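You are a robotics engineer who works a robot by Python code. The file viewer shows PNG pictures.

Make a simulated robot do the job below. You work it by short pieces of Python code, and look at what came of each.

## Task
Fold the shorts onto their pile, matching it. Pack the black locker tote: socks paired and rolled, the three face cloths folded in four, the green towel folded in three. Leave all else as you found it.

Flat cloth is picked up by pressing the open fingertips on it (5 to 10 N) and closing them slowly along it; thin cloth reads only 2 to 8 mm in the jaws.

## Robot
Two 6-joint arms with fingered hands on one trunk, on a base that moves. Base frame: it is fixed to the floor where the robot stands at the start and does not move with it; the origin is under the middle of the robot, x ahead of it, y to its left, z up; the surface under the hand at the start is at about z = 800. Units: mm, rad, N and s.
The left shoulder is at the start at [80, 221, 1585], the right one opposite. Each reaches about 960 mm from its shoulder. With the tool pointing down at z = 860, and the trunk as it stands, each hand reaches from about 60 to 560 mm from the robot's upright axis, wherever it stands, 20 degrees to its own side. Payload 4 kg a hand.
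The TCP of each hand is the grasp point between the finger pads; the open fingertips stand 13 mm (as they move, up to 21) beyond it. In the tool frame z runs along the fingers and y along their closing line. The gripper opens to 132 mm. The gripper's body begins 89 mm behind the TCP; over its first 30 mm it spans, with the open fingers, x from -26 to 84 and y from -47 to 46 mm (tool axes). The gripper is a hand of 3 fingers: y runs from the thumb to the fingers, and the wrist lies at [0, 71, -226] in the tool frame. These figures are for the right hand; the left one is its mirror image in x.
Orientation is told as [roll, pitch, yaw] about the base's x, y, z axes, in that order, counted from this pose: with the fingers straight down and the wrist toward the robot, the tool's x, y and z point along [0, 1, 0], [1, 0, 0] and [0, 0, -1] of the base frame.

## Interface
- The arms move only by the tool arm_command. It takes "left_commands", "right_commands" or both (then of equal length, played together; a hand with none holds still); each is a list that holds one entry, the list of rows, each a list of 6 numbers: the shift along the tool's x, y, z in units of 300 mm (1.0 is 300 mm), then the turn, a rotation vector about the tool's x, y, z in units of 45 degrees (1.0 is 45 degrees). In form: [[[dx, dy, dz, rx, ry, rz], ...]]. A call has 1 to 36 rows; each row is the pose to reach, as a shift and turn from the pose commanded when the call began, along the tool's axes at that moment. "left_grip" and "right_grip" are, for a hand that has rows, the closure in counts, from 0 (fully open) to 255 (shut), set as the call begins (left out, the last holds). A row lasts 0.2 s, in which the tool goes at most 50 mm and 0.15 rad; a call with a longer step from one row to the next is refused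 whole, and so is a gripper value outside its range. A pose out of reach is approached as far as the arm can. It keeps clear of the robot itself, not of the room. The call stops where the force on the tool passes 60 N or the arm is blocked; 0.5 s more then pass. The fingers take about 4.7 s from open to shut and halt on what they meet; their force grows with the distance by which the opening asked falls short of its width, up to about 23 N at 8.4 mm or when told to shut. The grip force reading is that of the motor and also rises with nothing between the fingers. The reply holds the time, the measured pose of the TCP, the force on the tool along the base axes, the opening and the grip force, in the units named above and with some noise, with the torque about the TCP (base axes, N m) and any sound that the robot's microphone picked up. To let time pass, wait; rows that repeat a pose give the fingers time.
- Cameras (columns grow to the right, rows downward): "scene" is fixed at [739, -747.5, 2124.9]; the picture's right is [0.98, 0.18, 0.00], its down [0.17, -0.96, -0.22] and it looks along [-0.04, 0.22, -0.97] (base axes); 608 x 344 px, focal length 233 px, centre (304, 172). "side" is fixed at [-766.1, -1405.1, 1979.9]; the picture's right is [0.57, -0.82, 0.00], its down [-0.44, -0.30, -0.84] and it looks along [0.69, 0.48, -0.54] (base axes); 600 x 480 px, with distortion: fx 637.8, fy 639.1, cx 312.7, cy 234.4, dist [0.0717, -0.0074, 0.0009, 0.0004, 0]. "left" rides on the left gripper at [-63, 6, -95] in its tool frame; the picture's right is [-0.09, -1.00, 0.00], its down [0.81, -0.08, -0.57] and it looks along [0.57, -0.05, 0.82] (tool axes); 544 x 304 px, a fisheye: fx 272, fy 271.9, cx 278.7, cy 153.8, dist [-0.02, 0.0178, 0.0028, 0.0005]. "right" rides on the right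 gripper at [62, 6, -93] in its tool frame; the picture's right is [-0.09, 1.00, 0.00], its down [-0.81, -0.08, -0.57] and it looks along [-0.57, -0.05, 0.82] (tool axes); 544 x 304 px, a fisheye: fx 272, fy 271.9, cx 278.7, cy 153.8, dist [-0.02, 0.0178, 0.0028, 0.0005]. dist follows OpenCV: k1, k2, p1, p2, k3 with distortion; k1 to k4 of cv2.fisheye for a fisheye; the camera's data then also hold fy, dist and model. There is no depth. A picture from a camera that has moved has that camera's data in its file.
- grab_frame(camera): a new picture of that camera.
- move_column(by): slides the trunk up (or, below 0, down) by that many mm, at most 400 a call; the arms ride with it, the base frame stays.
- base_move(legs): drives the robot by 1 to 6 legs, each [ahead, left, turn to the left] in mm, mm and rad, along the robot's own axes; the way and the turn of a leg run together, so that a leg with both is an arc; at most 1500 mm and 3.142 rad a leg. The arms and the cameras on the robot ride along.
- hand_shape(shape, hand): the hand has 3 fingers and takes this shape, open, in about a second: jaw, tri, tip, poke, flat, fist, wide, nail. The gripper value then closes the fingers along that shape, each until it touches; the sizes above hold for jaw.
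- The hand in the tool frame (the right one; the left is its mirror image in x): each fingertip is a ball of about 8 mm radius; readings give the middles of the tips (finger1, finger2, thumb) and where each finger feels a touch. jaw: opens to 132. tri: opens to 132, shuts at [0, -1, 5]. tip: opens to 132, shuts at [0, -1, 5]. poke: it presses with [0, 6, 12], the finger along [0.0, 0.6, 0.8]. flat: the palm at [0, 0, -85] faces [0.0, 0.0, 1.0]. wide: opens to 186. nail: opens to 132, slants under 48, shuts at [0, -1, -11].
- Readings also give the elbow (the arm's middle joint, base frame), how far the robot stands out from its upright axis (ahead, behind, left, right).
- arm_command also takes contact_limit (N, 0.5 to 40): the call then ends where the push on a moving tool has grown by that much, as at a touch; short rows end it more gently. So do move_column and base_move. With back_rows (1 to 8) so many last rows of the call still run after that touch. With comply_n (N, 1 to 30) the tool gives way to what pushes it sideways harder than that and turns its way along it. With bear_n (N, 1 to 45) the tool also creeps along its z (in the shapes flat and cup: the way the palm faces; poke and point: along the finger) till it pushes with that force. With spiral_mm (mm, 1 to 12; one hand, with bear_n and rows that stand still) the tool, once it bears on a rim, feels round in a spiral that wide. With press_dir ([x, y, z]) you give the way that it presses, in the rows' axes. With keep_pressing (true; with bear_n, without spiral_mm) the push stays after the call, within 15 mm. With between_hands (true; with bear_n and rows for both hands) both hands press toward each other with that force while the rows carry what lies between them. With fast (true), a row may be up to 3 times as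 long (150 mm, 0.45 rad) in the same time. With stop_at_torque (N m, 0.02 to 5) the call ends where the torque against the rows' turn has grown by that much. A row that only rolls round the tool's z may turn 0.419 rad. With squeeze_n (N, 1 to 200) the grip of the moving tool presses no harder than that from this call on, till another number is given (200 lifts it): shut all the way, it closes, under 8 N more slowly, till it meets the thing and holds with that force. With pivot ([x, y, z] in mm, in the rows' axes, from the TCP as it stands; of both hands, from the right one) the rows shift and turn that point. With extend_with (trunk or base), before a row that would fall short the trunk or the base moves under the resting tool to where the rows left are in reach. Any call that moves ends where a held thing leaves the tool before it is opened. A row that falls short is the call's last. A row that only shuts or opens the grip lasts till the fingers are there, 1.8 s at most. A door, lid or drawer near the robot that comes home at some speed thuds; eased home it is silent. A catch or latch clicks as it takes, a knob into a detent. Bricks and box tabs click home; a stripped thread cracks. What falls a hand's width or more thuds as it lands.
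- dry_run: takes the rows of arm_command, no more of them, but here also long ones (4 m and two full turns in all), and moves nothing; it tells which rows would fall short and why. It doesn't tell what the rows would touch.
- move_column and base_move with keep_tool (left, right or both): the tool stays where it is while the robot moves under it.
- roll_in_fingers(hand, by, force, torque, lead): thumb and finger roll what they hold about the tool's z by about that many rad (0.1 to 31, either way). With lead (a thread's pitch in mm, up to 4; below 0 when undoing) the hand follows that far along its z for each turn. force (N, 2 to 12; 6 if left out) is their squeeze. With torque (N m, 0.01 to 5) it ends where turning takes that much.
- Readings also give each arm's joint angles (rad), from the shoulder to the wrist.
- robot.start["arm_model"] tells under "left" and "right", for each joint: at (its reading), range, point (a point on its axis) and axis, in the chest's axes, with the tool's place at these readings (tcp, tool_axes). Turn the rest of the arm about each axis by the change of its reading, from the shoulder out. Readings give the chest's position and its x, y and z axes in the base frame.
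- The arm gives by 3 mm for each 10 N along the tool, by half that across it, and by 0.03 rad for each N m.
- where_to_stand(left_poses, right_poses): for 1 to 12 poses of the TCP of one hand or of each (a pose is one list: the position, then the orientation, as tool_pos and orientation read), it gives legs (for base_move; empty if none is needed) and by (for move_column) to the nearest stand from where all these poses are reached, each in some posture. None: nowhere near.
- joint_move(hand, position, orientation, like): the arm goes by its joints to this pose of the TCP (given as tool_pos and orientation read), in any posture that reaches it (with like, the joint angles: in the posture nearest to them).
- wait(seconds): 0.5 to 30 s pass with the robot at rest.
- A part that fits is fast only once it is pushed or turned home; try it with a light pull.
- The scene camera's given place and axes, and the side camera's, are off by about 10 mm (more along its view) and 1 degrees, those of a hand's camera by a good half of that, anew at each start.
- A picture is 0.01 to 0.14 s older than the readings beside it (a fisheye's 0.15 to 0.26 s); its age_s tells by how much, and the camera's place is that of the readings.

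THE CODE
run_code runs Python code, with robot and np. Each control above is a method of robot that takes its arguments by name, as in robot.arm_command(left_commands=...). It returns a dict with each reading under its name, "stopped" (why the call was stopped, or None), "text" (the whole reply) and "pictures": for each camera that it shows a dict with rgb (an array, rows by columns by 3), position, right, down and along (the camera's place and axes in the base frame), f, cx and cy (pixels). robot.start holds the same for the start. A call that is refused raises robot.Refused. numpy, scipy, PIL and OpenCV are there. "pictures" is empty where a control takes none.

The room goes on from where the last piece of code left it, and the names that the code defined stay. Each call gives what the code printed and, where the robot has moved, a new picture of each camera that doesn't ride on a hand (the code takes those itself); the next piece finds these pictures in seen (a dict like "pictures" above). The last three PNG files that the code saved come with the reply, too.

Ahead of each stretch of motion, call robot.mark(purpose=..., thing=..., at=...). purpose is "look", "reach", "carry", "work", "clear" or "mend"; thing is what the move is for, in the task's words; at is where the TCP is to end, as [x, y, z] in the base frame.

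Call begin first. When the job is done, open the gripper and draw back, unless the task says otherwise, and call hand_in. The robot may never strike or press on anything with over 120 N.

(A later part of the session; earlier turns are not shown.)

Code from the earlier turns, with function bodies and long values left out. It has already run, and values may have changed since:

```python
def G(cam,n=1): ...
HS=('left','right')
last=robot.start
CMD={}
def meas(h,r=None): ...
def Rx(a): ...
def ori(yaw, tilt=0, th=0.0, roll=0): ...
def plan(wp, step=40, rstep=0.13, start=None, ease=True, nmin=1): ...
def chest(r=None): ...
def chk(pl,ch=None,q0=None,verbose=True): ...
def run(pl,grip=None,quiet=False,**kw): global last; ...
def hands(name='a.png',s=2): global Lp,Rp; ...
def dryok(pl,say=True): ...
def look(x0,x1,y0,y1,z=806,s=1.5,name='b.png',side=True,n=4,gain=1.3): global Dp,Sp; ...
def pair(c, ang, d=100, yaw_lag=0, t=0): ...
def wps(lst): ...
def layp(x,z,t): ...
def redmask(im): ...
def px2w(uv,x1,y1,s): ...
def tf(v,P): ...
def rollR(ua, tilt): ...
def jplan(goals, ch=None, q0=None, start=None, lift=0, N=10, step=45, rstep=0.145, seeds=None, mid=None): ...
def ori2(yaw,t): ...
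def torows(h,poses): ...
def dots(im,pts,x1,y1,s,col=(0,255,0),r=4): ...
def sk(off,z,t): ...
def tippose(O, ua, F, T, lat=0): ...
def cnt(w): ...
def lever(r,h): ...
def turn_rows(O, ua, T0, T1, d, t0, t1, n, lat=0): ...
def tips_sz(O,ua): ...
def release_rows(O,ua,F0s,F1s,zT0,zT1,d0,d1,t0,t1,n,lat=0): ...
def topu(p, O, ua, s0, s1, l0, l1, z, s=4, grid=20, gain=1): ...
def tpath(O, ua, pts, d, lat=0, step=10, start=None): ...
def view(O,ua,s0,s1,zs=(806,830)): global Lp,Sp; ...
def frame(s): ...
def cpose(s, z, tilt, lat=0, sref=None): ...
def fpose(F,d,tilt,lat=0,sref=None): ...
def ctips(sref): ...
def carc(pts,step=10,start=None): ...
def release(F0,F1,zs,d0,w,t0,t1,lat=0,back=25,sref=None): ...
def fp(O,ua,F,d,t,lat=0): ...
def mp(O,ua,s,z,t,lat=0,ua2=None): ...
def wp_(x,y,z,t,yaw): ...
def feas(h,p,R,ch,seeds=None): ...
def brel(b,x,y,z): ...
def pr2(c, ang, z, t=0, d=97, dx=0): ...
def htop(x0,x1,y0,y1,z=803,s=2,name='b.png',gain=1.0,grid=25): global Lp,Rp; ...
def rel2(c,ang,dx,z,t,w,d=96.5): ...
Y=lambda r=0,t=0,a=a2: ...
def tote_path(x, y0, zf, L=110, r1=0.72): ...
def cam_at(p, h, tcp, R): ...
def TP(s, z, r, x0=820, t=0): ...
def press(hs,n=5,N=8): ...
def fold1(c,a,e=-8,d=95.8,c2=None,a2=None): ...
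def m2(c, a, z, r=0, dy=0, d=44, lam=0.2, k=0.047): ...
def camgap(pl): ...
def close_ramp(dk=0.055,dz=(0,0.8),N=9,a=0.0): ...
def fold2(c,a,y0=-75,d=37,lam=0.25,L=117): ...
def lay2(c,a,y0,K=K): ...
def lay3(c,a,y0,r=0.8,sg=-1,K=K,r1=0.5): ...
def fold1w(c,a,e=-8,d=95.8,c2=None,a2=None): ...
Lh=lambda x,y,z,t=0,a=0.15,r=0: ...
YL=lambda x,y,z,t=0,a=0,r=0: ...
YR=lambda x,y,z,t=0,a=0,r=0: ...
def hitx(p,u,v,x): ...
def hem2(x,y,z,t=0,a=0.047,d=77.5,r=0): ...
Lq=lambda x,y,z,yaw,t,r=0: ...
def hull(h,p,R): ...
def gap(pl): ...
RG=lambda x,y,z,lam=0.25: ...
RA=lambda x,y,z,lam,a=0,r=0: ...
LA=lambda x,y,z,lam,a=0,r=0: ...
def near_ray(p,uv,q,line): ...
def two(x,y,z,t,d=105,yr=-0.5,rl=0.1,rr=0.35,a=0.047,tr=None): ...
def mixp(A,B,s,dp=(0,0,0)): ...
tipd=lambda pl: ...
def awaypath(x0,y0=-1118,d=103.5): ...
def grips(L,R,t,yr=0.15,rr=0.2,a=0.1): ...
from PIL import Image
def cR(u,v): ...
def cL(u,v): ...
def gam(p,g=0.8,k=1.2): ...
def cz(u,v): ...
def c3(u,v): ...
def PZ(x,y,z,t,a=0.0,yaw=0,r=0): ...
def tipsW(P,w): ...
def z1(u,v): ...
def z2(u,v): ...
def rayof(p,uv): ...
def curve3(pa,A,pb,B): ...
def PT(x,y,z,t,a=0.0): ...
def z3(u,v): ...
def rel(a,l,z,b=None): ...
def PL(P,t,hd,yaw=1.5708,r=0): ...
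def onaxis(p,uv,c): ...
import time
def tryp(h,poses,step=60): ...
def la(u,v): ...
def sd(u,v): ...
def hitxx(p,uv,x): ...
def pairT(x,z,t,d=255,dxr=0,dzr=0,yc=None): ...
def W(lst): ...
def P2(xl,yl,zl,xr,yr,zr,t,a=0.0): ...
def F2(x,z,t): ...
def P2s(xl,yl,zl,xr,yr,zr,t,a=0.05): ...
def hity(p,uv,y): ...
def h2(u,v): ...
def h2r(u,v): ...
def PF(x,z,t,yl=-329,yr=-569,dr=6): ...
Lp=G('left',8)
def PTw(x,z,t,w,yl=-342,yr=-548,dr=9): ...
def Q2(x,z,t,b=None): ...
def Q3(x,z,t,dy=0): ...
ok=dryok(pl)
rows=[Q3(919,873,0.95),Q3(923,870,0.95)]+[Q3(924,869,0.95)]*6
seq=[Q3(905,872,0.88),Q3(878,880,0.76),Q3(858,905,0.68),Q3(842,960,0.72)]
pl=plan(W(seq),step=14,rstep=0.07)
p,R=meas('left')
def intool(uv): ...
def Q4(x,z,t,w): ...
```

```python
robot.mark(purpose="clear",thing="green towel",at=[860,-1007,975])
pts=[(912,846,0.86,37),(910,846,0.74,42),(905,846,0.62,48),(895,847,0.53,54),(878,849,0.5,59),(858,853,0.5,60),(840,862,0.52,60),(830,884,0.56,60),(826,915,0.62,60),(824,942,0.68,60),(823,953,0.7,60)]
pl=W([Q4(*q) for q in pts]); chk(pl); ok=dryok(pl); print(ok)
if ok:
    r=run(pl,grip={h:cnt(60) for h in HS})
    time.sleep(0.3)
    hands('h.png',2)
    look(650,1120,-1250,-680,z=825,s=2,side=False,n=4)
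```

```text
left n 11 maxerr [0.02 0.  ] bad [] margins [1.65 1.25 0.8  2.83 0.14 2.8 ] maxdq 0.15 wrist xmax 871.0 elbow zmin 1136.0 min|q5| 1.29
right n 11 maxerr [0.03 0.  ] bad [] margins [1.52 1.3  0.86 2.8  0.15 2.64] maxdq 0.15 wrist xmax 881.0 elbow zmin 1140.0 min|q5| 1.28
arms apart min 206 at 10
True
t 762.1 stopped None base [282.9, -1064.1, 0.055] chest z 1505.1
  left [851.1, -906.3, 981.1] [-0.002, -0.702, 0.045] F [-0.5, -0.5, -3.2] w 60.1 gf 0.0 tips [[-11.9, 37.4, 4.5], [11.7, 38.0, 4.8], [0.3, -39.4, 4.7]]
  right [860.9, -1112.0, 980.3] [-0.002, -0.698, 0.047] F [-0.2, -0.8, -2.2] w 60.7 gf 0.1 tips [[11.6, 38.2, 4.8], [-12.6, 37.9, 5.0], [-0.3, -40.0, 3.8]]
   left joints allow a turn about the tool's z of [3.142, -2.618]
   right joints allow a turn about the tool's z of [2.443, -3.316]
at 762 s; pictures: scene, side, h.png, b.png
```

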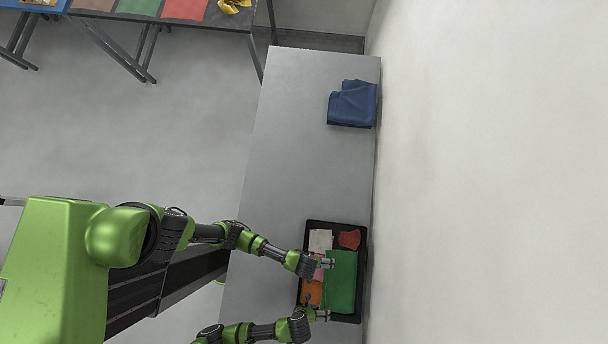

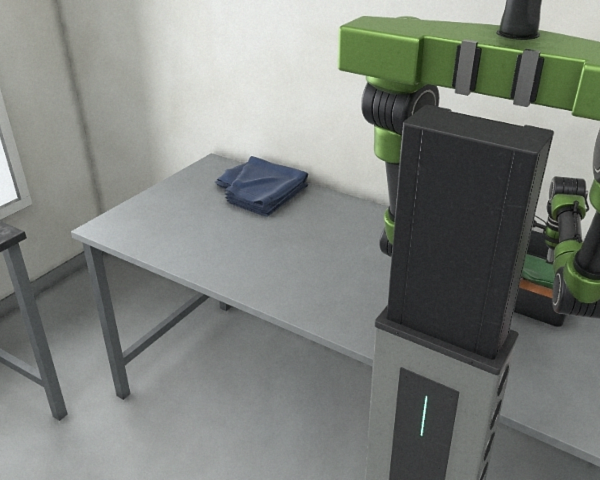

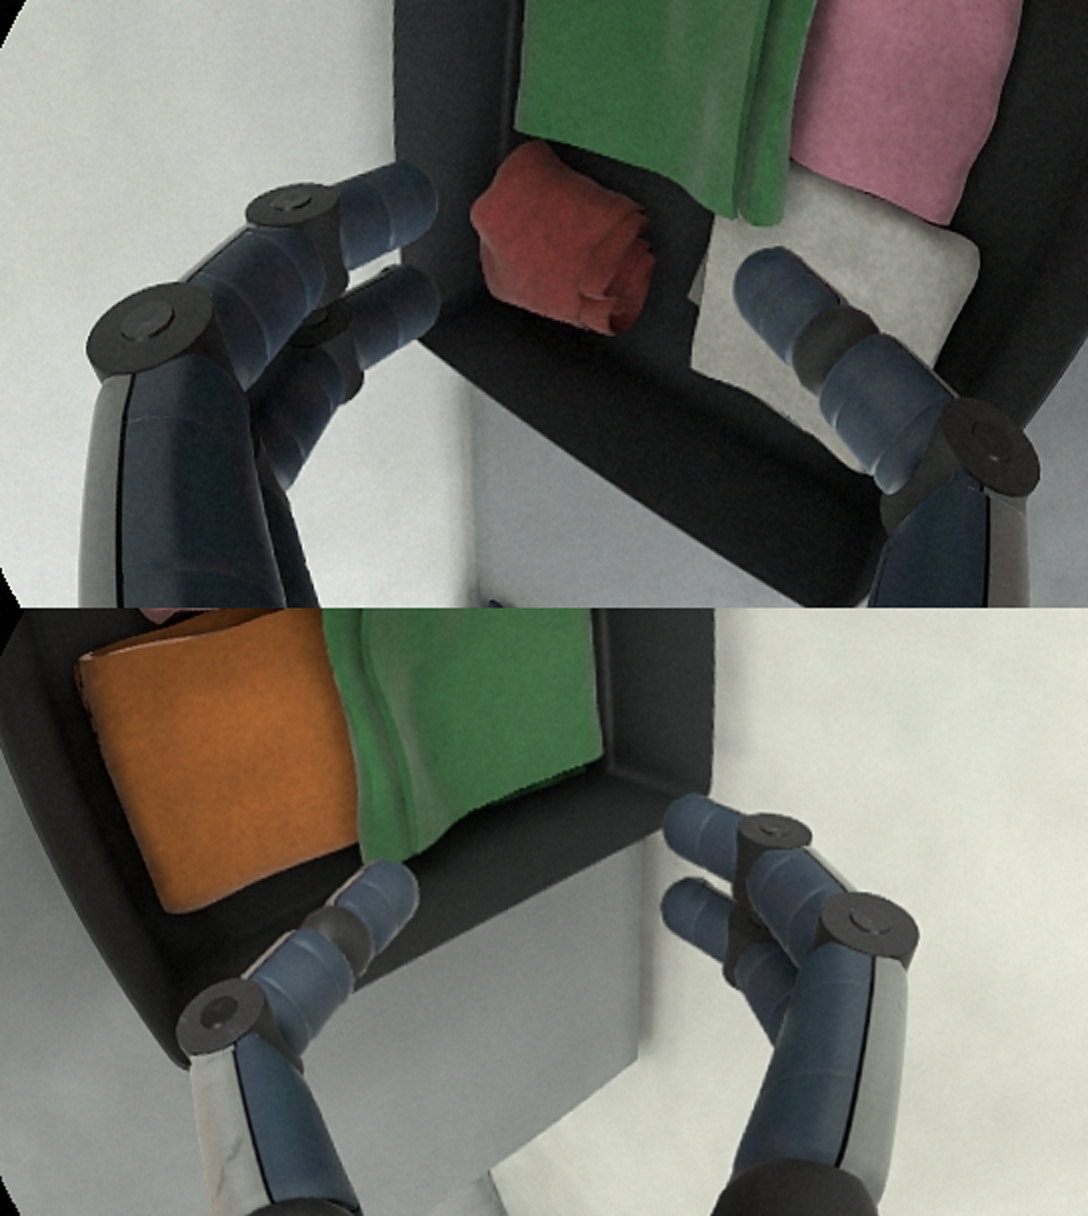

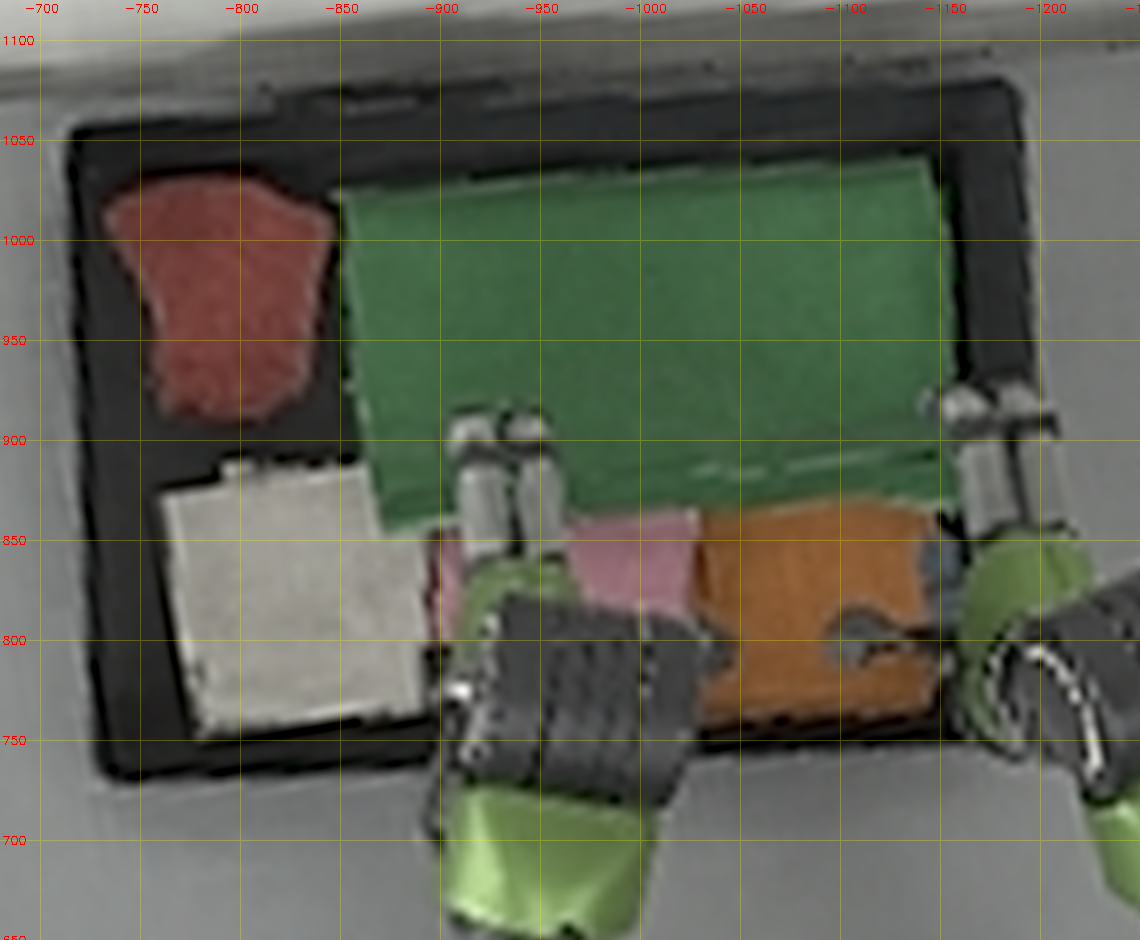

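```python
print(CMD)
pl=plan(W([P2(600,-900,1000,610,-1200,1000,0.85,0.047)]))
print({h:len(pl[h]) for h in pl} if isinstance(pl,dict) else type(pl))
print(dryok(pl))
```

```text
{'left': (array([ 850.35058155, -904.83257529,  981.03089011]), array([[-0.0469827 ,  0.76399757,  0.64350628],
       [ 0.9988957 ,  0.03593435,  0.03026709],
       [ 0.        ,  0.64421769, -0.76484219]])), 'right': (array([  860.35058155, -1110.33257529,   981.03089011]), array([[-0.0469827 ,  0.76399757,  0.64350628],
       [ 0.9988957 ,  0.03593435,  0.03026709],
       [ 0.        ,  0.64421769, -0.76484219]]))}
{'left': 8, 'right': 8}
True
at 762 s; pictures: scene, side
```

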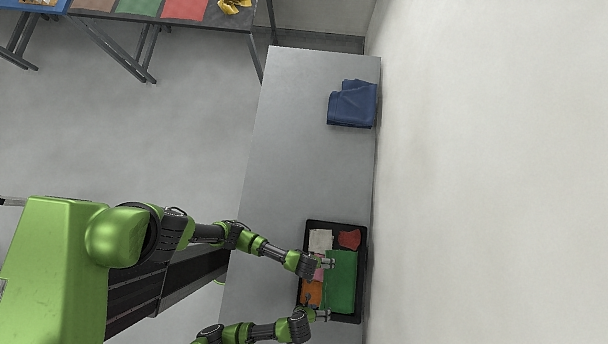

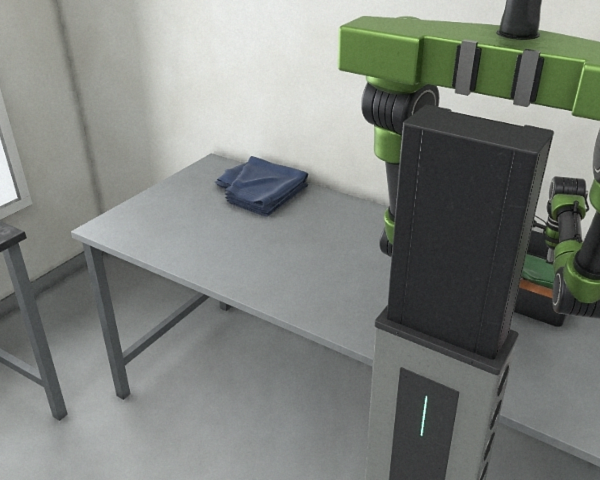

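```python
robot.mark(purpose="clear",thing="green towel",at=[600,-900,1000])
r=run(pl,grip={h:0 for h in HS})
look(650,1120,-1250,-680,z=825,s=2,side=False)
hands('final_hands.png',2)
```

```text
t 765.1 stopped None base [282.9, -1064.1, 0.055] chest z 1505.1
  left [599.7, -901.0, 1000.2] [0.007, -0.852, 0.042] F [0.1, -1.1, -3.3] w 131.4 gf 0.0 tips [[-12.2, 73.7, 4.5], [12.1, 74.0, 4.9], [-0.6, -75.6, 4.0]]
  right [610.0, -1201.5, 998.6] [0.004, -0.85, 0.044] F [-0.3, -1.6, -1.9] w 131.3 gf 0.0 tips [[11.9, 73.1, 4.6], [-12.6, 74.2, 5.2], [0.6, -75.3, 4.0]]
   left joints allow a turn about the tool's z of [3.665, -2.094]
   right joints allow a turn about the tool's z of [2.094, -3.84]
at 765 s; pictures: scene, side, b.png, final_hands.png
```

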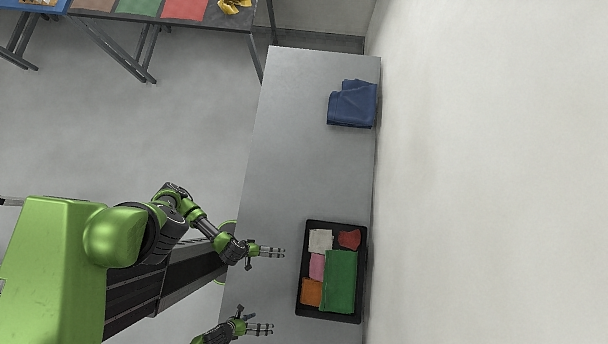

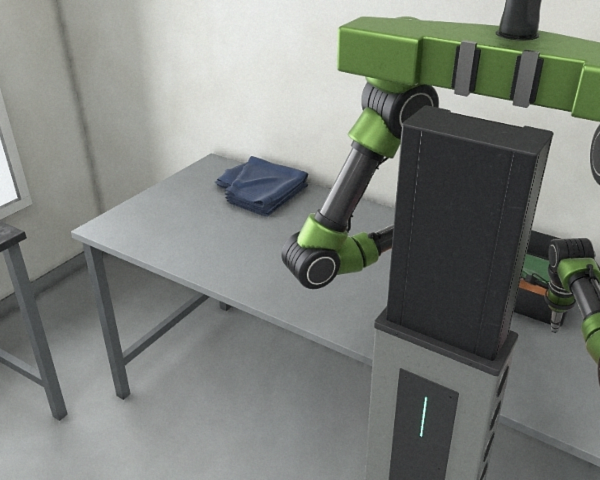

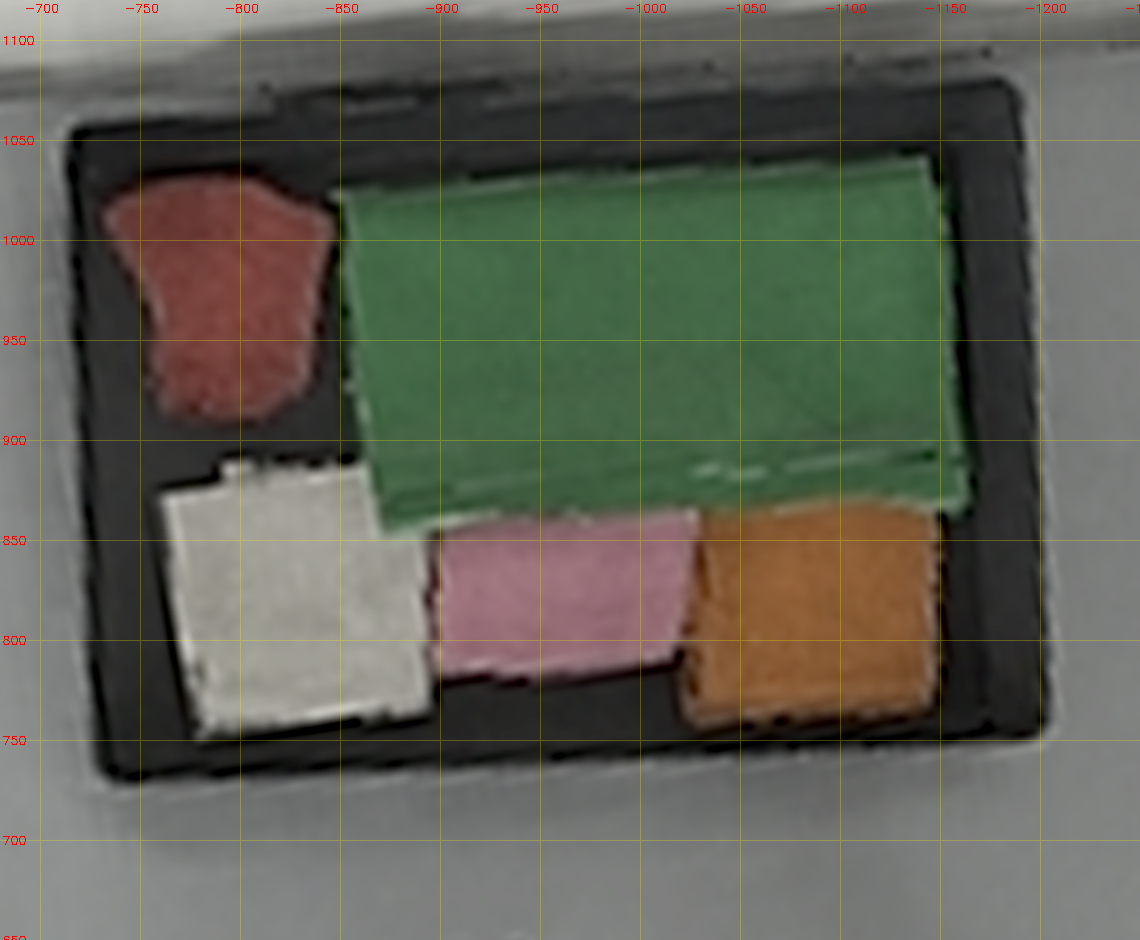

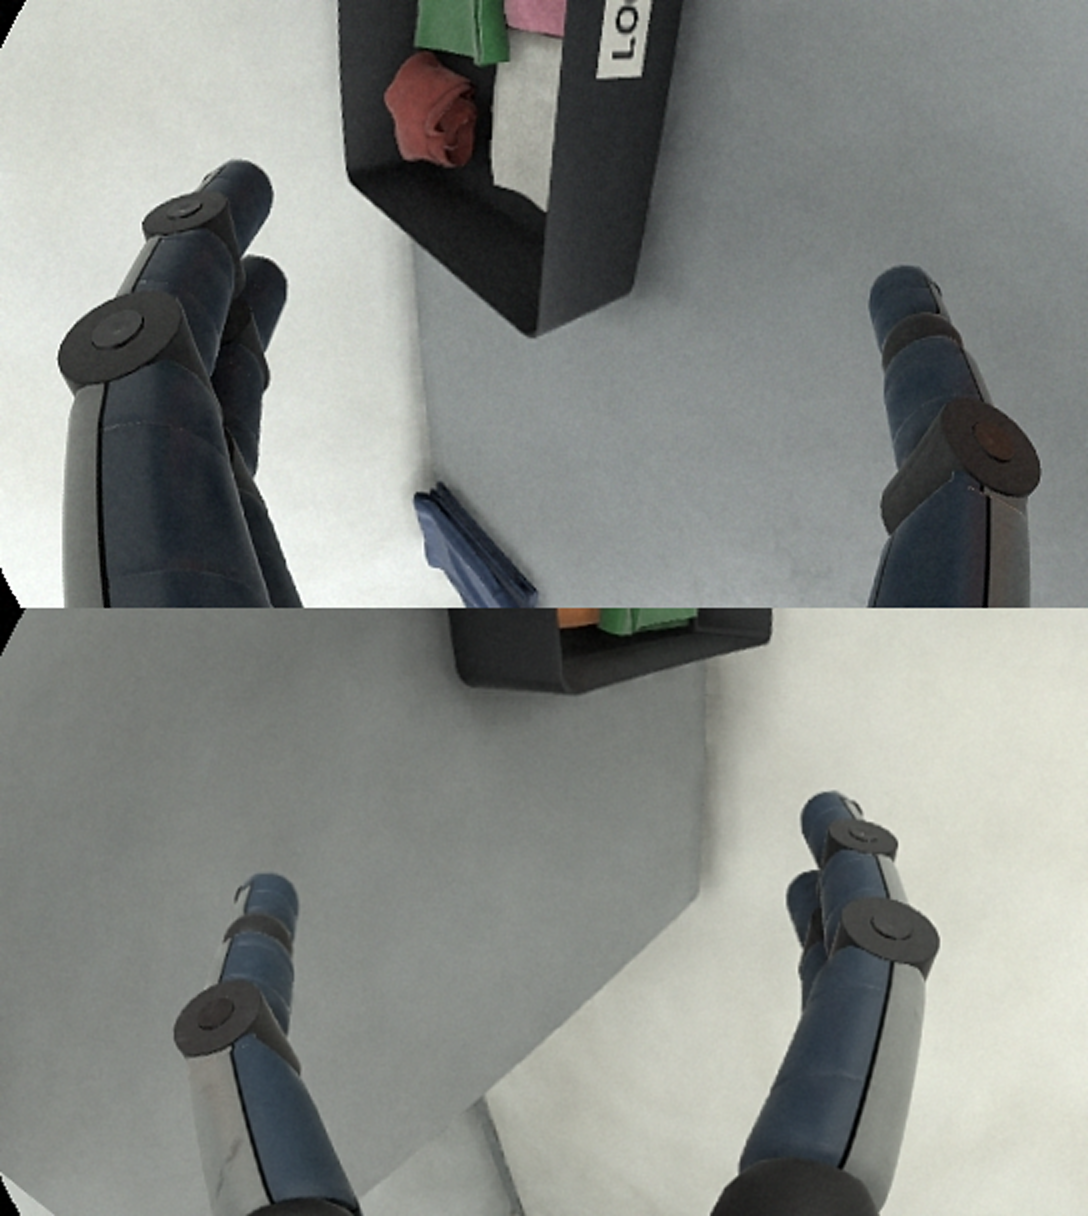

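```python
look(680,1080,-230,230,z=830,s=1.6,side=True,gain=1.8)
Dp=G('side',6); im=Image.fromarray(np.clip(Dp['rgb'].astype(float)*1.5,0,255).astype(np.uint8)).crop((190,135,330,235)).resize((980,700),Image.LANCZOS); im.save('c.png')
s0=robot.start['pictures']
Image.fromarray(np.hstack([s0['scene']['rgb'],G('scene',2)['rgb'].astype(np.uint8)])).resize((1824,516),Image.LANCZOS).save('d.png')
```

```text
at 765 s; pictures: b.png, c.png, d.png
```

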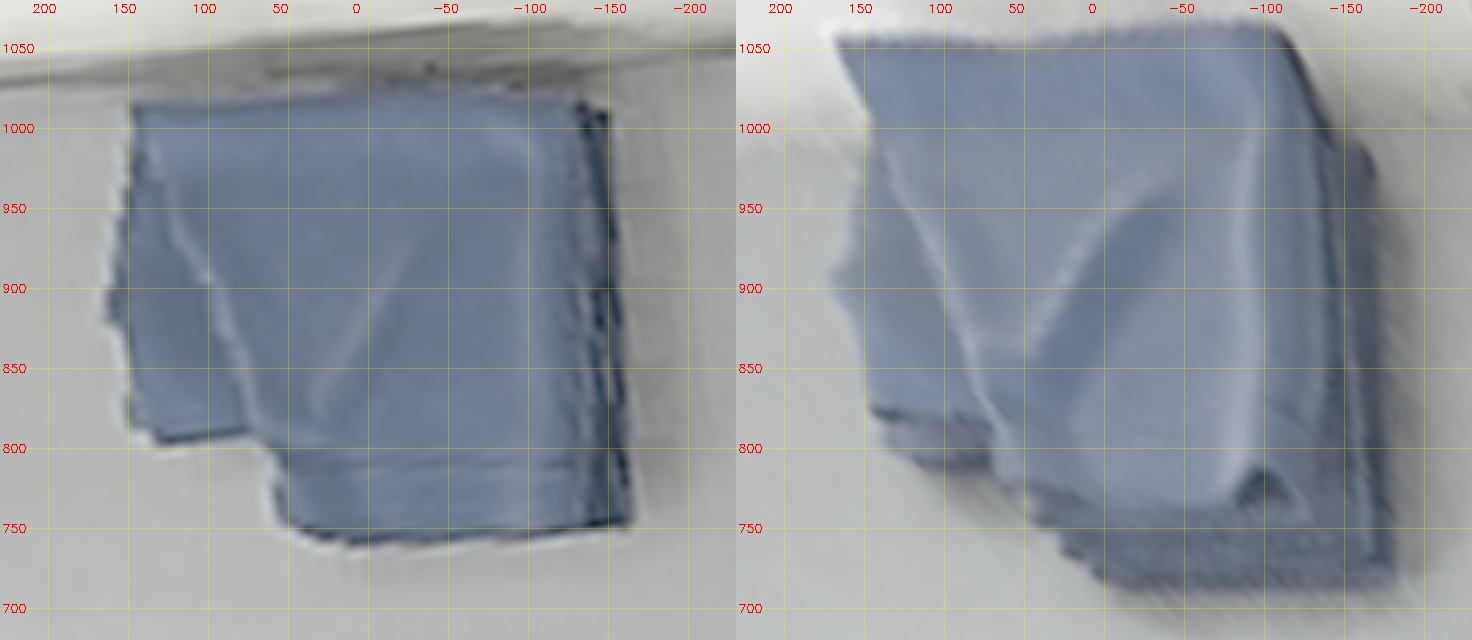

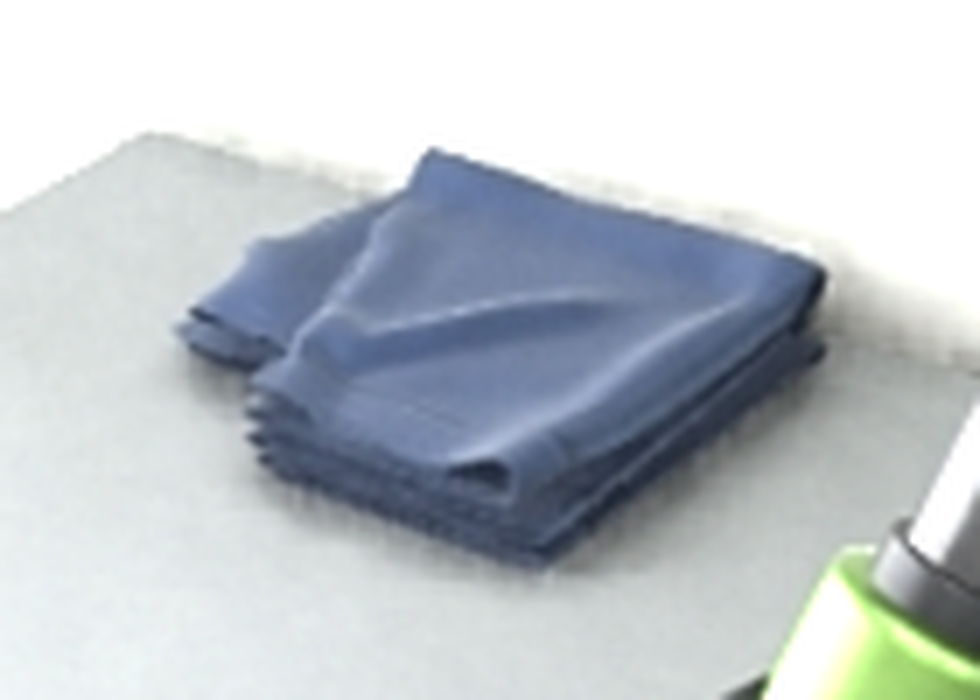

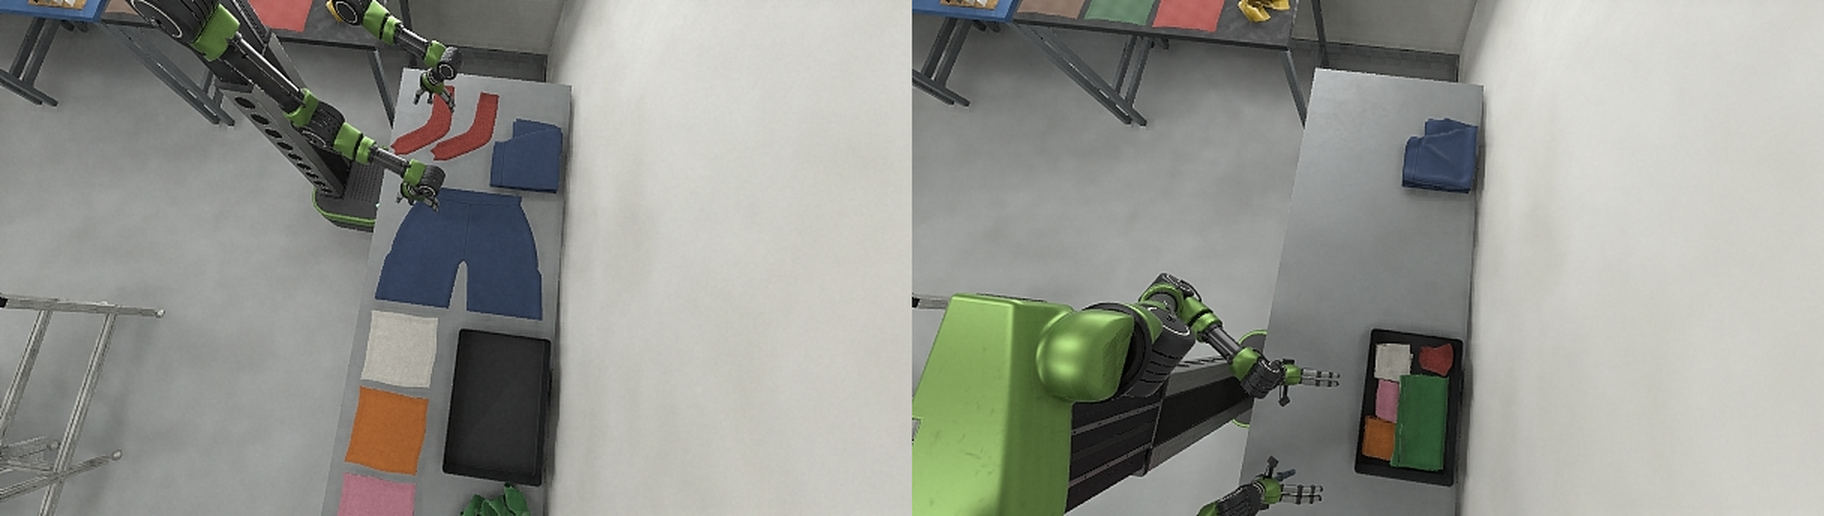

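Request:
hand_in()

```text
Handed in.
```

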